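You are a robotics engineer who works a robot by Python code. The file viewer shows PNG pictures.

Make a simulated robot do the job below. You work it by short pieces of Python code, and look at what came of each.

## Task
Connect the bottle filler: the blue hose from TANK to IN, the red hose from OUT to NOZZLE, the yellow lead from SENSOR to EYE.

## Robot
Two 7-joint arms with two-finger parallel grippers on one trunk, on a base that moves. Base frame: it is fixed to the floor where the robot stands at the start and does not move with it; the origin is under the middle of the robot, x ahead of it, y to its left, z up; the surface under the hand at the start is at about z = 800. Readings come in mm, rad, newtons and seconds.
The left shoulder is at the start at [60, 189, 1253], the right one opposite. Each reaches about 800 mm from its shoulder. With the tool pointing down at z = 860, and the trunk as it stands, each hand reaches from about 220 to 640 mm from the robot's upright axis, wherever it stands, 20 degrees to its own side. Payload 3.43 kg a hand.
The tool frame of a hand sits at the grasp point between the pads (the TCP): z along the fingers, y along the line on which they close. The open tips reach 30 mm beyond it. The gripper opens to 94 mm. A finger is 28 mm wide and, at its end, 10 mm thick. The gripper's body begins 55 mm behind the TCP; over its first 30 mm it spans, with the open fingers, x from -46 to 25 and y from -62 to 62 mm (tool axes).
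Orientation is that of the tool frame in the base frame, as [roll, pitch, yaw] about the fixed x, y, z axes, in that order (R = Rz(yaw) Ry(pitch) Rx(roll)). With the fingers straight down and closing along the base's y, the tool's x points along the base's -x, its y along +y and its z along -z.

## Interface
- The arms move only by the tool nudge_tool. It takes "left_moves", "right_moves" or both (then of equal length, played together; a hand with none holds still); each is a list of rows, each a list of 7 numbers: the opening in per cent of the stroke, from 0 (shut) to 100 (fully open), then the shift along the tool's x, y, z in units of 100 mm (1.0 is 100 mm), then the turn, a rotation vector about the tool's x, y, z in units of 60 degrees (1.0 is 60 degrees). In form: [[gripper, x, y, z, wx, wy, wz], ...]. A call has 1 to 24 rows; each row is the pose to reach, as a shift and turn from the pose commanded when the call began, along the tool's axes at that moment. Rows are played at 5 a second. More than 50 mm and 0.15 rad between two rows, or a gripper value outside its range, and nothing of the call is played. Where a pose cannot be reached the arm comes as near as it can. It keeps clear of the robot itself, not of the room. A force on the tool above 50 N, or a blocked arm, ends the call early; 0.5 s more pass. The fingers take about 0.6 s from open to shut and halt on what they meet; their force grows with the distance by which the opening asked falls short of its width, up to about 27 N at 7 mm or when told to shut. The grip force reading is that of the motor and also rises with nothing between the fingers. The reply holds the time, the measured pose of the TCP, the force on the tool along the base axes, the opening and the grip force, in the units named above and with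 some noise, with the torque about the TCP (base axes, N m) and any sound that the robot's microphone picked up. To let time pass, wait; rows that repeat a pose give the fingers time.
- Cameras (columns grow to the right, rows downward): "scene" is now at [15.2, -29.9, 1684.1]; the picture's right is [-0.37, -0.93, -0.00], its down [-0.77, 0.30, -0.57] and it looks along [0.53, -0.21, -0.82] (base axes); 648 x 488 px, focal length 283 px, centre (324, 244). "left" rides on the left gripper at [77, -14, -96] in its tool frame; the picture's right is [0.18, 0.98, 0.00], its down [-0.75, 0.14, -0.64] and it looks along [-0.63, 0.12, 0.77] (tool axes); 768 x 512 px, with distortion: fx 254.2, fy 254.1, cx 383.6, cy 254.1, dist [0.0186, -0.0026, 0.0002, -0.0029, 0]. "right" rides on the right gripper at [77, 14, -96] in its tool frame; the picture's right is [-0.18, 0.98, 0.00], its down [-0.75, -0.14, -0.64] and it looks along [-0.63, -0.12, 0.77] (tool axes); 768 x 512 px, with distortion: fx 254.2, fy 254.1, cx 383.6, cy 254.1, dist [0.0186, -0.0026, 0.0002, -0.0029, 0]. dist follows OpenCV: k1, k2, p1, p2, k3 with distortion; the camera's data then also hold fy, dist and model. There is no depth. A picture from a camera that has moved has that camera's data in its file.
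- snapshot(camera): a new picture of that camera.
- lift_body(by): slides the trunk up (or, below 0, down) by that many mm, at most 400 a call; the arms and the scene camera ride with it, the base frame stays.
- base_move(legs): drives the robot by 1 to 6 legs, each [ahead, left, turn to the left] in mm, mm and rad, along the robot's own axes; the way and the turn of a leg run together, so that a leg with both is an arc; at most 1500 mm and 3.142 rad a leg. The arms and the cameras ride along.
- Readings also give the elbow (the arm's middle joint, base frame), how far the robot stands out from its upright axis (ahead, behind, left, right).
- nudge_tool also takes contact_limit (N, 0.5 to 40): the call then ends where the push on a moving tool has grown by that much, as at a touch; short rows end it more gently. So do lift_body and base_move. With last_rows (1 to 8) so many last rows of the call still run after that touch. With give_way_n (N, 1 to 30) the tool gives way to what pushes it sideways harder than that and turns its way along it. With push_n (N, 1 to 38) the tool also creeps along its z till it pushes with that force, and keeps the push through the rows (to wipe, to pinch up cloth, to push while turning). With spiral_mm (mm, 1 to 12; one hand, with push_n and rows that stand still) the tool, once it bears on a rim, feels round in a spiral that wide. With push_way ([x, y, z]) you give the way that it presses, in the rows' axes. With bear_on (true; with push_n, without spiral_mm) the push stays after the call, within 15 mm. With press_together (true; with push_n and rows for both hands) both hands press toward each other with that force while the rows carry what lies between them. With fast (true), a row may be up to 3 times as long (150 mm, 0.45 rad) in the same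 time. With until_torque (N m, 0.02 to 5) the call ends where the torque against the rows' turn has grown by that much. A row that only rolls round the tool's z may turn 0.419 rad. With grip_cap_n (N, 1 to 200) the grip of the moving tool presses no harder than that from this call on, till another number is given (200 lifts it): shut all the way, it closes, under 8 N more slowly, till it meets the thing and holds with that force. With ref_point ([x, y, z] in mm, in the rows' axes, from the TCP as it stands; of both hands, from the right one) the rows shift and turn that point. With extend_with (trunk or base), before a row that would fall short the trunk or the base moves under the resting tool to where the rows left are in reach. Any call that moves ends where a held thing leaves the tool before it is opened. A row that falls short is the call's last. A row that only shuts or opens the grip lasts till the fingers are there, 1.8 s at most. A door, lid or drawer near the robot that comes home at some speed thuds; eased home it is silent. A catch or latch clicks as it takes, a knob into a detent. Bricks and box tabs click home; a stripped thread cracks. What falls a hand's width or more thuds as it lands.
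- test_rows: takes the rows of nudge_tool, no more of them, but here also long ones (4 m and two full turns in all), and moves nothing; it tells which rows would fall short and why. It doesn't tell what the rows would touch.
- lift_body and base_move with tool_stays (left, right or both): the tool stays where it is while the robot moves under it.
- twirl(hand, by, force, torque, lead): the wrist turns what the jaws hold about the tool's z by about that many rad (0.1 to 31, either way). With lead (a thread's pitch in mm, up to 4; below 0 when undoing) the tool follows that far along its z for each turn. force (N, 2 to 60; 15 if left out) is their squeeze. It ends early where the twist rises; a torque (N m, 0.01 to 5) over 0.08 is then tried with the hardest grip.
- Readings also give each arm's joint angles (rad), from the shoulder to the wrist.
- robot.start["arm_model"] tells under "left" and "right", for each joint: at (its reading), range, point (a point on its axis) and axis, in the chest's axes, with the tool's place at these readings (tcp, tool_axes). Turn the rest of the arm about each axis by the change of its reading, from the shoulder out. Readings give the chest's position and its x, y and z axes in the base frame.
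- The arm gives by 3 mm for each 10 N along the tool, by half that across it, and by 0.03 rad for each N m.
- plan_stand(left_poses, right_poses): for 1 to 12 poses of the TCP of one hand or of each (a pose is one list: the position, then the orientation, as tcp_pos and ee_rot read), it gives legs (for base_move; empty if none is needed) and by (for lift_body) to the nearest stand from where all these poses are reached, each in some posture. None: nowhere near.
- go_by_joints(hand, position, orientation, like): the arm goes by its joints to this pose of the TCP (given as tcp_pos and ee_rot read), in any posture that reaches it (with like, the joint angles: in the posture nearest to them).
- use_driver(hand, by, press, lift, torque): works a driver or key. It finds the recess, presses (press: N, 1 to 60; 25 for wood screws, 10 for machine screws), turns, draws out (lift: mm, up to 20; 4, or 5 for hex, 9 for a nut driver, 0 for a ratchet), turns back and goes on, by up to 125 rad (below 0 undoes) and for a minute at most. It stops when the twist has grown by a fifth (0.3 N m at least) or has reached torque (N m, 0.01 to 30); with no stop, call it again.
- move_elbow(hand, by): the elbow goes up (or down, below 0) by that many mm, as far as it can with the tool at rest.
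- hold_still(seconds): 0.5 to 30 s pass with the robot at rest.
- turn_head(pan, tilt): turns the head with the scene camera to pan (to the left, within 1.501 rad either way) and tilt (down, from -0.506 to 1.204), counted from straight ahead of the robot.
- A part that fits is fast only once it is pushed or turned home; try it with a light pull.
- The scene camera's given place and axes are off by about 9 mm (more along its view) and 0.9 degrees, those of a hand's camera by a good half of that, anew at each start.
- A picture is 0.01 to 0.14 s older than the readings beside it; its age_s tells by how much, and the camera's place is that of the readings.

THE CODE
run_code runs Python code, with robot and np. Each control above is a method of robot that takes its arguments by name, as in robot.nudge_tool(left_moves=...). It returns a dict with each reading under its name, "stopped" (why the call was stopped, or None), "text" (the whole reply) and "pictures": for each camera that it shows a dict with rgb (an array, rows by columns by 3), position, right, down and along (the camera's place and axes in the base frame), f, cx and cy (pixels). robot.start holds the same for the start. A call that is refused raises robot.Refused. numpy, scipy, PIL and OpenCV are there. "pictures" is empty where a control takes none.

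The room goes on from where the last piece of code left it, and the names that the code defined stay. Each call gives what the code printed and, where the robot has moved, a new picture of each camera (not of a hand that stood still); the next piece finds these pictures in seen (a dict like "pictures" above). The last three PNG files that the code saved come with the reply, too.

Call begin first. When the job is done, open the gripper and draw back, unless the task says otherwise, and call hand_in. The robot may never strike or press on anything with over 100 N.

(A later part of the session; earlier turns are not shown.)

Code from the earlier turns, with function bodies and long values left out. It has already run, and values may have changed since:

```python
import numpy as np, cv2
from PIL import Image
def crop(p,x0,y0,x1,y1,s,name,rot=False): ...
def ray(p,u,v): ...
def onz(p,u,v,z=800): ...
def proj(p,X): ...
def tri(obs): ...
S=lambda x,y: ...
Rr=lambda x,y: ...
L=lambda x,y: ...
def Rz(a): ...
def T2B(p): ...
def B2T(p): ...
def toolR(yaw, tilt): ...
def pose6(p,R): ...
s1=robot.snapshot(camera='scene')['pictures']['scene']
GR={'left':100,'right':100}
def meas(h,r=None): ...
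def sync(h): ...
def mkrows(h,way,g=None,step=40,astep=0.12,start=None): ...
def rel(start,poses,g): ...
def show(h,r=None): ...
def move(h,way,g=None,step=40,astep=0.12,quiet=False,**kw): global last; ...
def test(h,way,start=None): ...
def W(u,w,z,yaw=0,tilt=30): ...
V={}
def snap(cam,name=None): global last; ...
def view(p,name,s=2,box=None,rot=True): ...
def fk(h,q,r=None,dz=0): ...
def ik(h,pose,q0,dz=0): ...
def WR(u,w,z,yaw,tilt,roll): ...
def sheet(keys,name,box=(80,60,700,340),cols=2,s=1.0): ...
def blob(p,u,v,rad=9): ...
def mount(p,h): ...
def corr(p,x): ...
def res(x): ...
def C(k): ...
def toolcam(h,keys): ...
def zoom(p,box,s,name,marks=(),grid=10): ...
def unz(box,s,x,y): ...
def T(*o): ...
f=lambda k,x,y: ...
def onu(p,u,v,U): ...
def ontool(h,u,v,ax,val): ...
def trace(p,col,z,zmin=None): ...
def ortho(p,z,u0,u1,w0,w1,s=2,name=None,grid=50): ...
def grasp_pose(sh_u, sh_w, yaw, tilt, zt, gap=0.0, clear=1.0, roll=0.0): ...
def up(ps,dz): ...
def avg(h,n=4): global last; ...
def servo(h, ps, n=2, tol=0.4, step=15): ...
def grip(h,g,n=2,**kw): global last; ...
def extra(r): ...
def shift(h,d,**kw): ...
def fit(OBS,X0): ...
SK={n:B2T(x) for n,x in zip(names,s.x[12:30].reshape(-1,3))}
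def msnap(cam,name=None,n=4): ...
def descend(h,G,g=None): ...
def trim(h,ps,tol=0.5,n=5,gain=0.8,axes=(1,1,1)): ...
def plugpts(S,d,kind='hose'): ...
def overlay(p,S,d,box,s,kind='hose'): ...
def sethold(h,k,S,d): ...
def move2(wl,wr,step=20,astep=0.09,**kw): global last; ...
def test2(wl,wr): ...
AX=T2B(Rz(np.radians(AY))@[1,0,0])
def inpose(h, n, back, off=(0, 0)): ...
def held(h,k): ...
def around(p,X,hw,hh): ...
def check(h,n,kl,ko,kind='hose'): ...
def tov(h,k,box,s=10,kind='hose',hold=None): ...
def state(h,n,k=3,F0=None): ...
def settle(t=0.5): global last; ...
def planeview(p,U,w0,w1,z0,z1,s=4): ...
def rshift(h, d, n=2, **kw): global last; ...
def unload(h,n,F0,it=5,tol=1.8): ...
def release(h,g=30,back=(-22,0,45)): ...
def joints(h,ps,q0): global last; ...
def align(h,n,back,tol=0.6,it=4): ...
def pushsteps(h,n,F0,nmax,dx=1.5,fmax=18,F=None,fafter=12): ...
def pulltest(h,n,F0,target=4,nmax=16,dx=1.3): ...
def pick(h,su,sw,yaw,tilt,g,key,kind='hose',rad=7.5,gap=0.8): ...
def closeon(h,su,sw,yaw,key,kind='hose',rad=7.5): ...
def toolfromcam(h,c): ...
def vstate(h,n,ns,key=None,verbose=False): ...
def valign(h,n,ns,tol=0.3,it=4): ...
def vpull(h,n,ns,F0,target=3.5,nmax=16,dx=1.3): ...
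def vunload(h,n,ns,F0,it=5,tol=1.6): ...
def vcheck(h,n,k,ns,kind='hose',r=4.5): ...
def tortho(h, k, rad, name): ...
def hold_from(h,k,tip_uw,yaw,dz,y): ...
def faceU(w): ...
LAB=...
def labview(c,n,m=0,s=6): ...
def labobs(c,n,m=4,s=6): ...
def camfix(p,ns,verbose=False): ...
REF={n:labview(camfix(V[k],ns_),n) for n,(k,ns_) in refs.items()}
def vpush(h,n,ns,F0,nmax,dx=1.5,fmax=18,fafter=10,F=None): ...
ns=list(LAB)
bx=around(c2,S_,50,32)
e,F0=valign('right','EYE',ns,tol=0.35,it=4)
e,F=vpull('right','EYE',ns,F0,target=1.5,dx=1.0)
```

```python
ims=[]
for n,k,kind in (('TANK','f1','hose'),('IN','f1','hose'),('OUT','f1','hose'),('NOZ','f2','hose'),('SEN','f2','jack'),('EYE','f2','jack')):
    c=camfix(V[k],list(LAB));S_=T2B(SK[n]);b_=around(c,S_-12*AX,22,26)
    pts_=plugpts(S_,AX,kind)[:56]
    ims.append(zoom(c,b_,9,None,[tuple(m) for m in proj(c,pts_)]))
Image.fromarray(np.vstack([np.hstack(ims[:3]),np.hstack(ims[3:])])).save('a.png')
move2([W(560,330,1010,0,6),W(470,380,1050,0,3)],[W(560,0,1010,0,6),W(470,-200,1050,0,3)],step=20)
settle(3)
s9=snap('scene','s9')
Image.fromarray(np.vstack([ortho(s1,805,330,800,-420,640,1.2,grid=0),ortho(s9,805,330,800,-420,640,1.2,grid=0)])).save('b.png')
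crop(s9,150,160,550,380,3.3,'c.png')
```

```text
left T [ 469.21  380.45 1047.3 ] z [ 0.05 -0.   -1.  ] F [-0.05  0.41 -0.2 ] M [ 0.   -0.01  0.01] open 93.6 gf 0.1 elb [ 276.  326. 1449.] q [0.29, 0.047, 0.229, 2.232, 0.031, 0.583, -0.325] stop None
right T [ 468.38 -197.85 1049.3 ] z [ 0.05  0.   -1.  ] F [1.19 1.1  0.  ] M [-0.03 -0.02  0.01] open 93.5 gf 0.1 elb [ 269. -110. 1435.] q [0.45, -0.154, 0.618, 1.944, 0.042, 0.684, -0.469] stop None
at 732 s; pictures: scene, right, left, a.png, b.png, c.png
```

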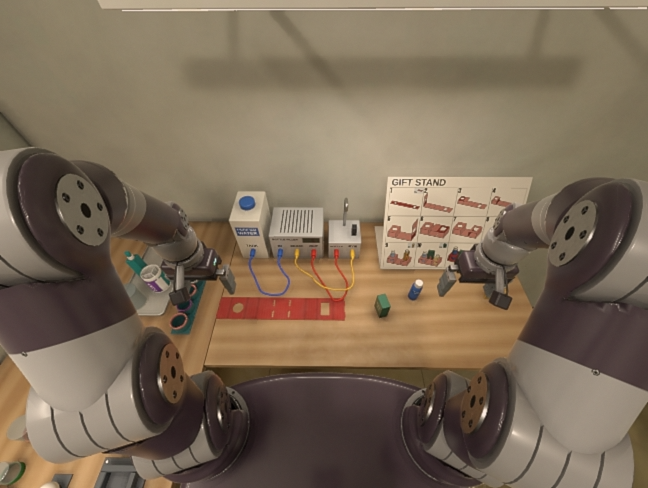

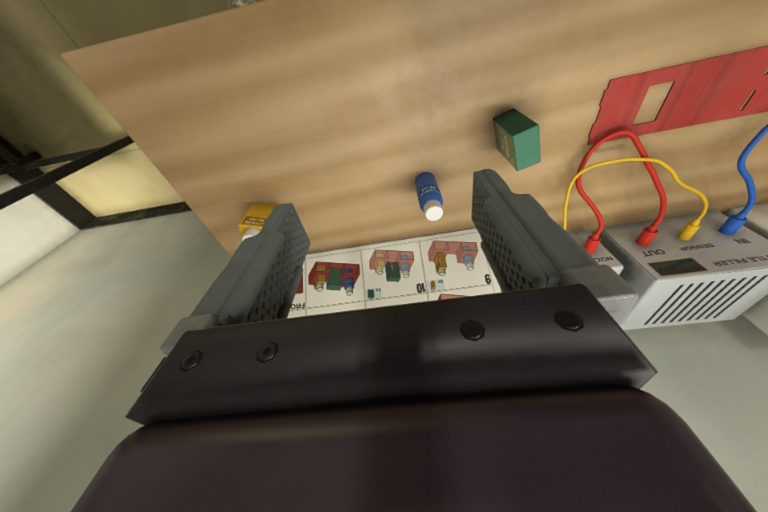

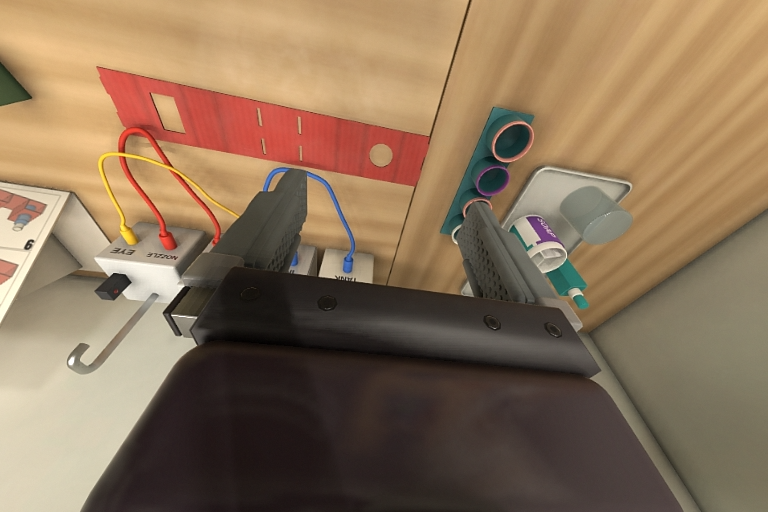

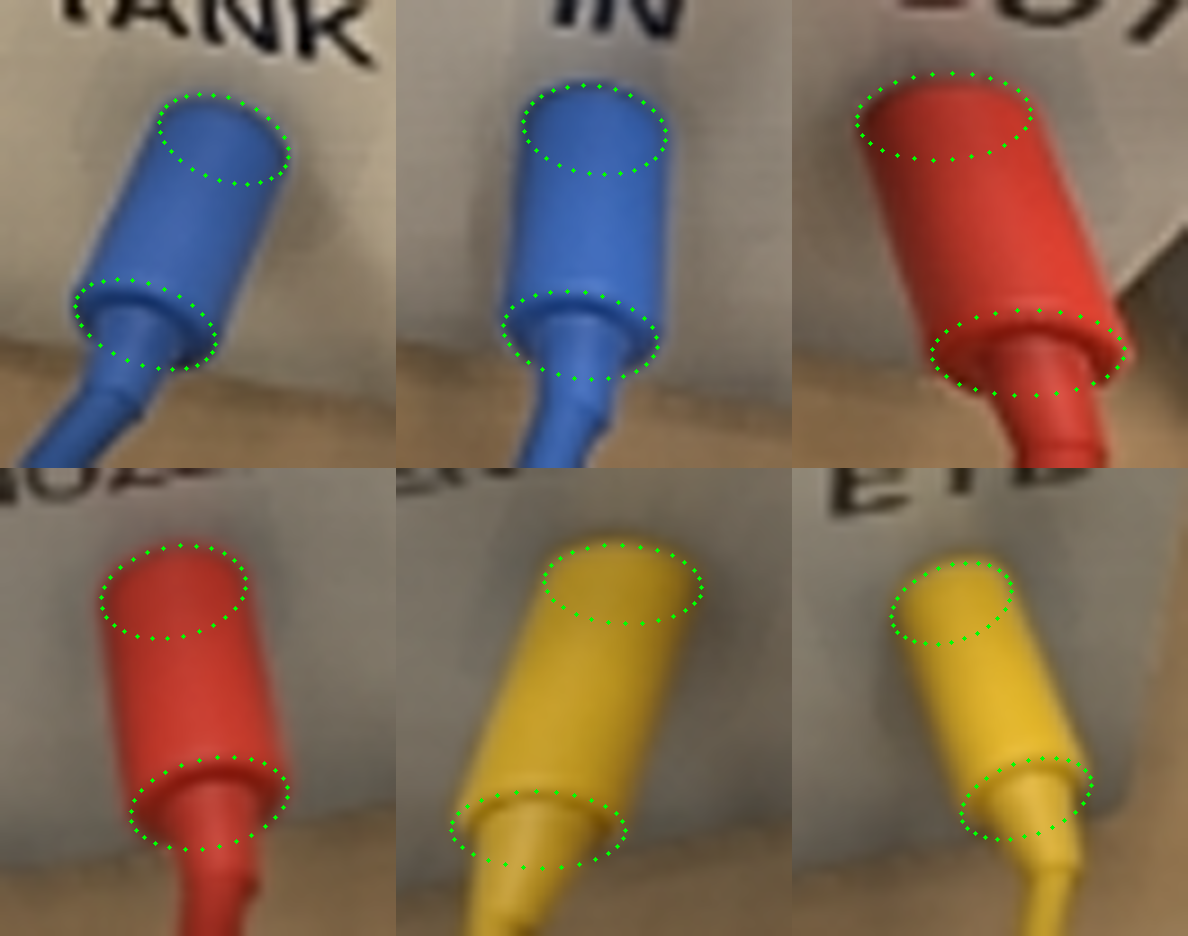

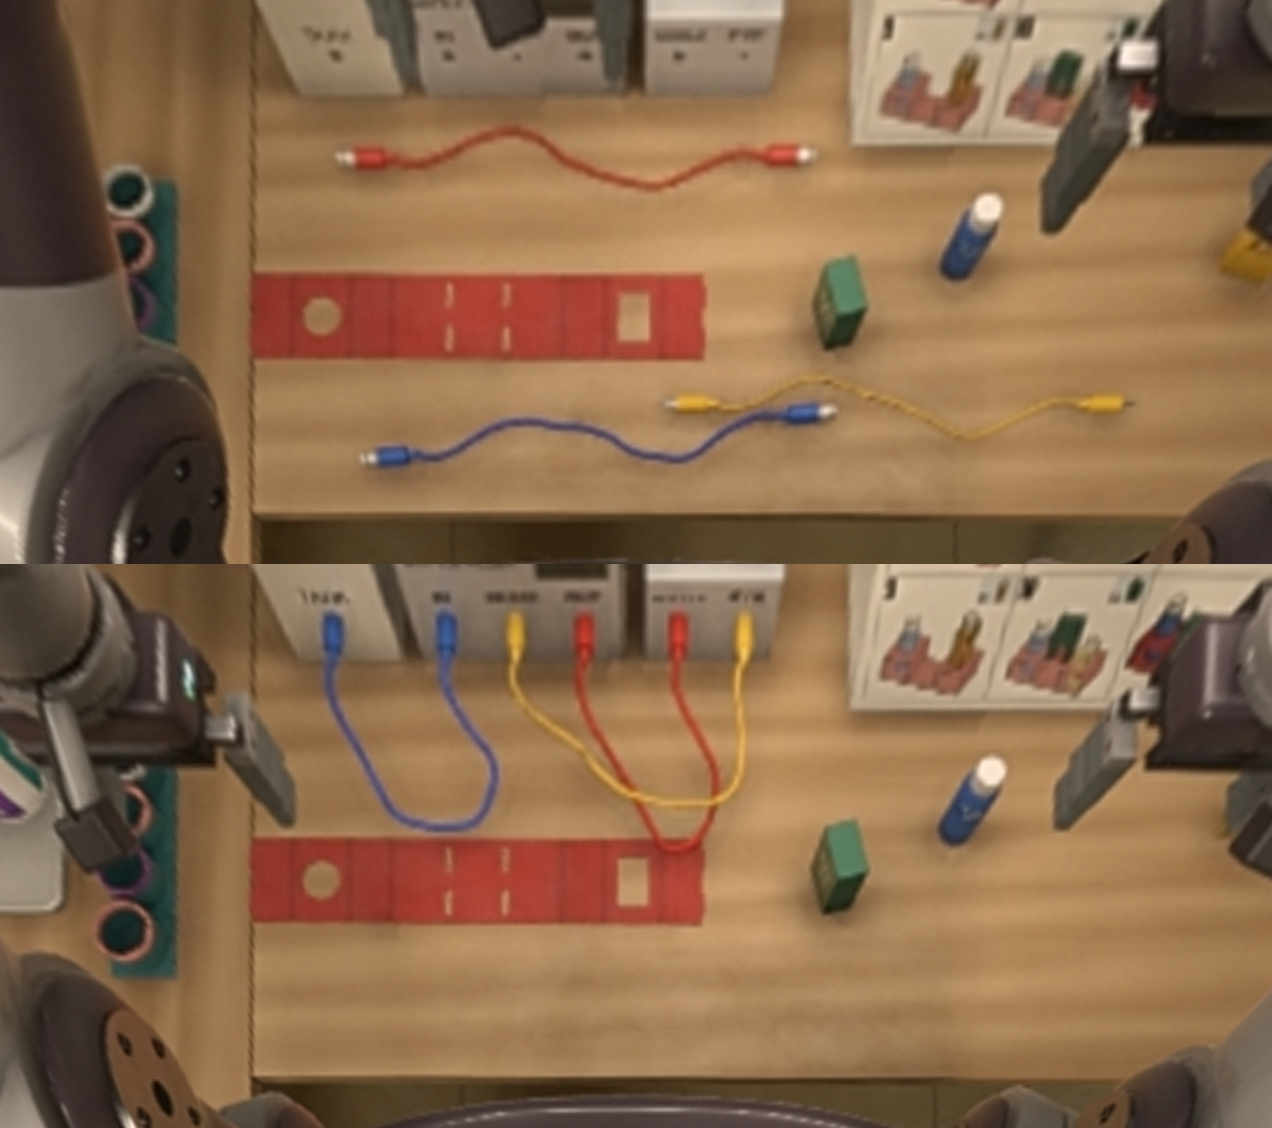

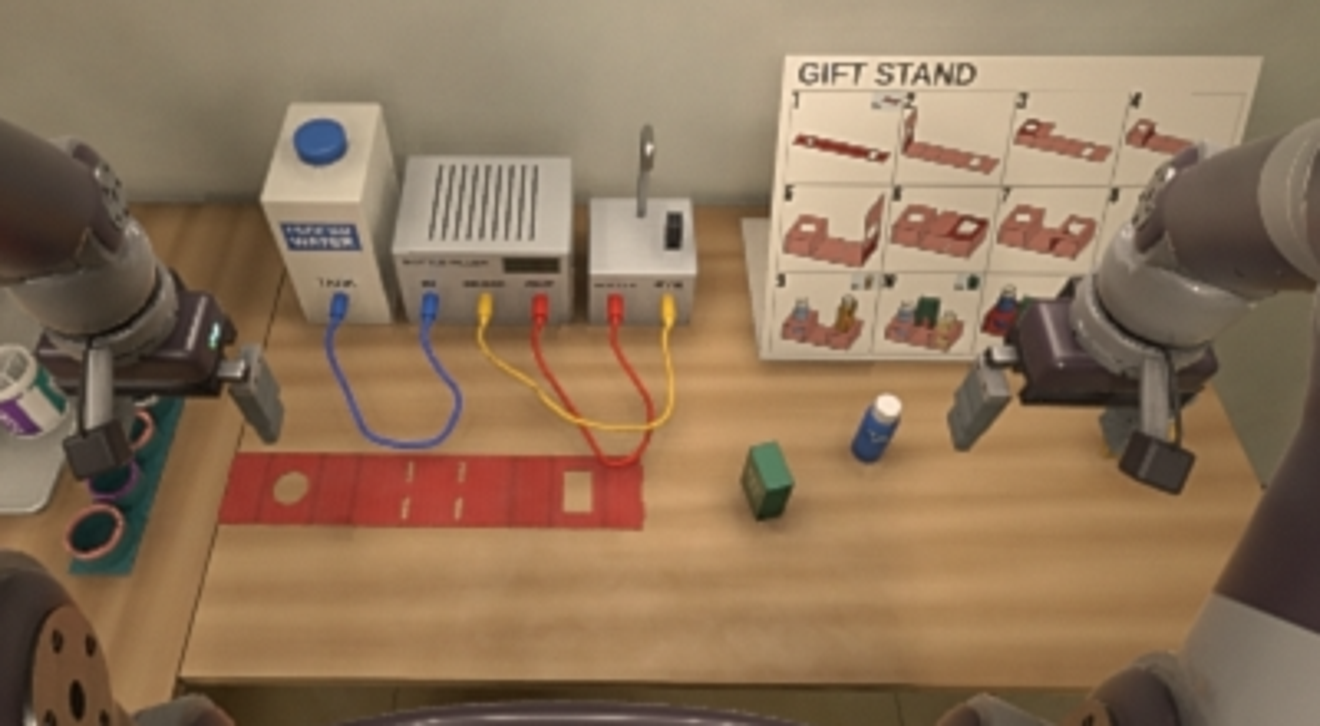

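Request:
hand_in()

```text
Handed in.
```

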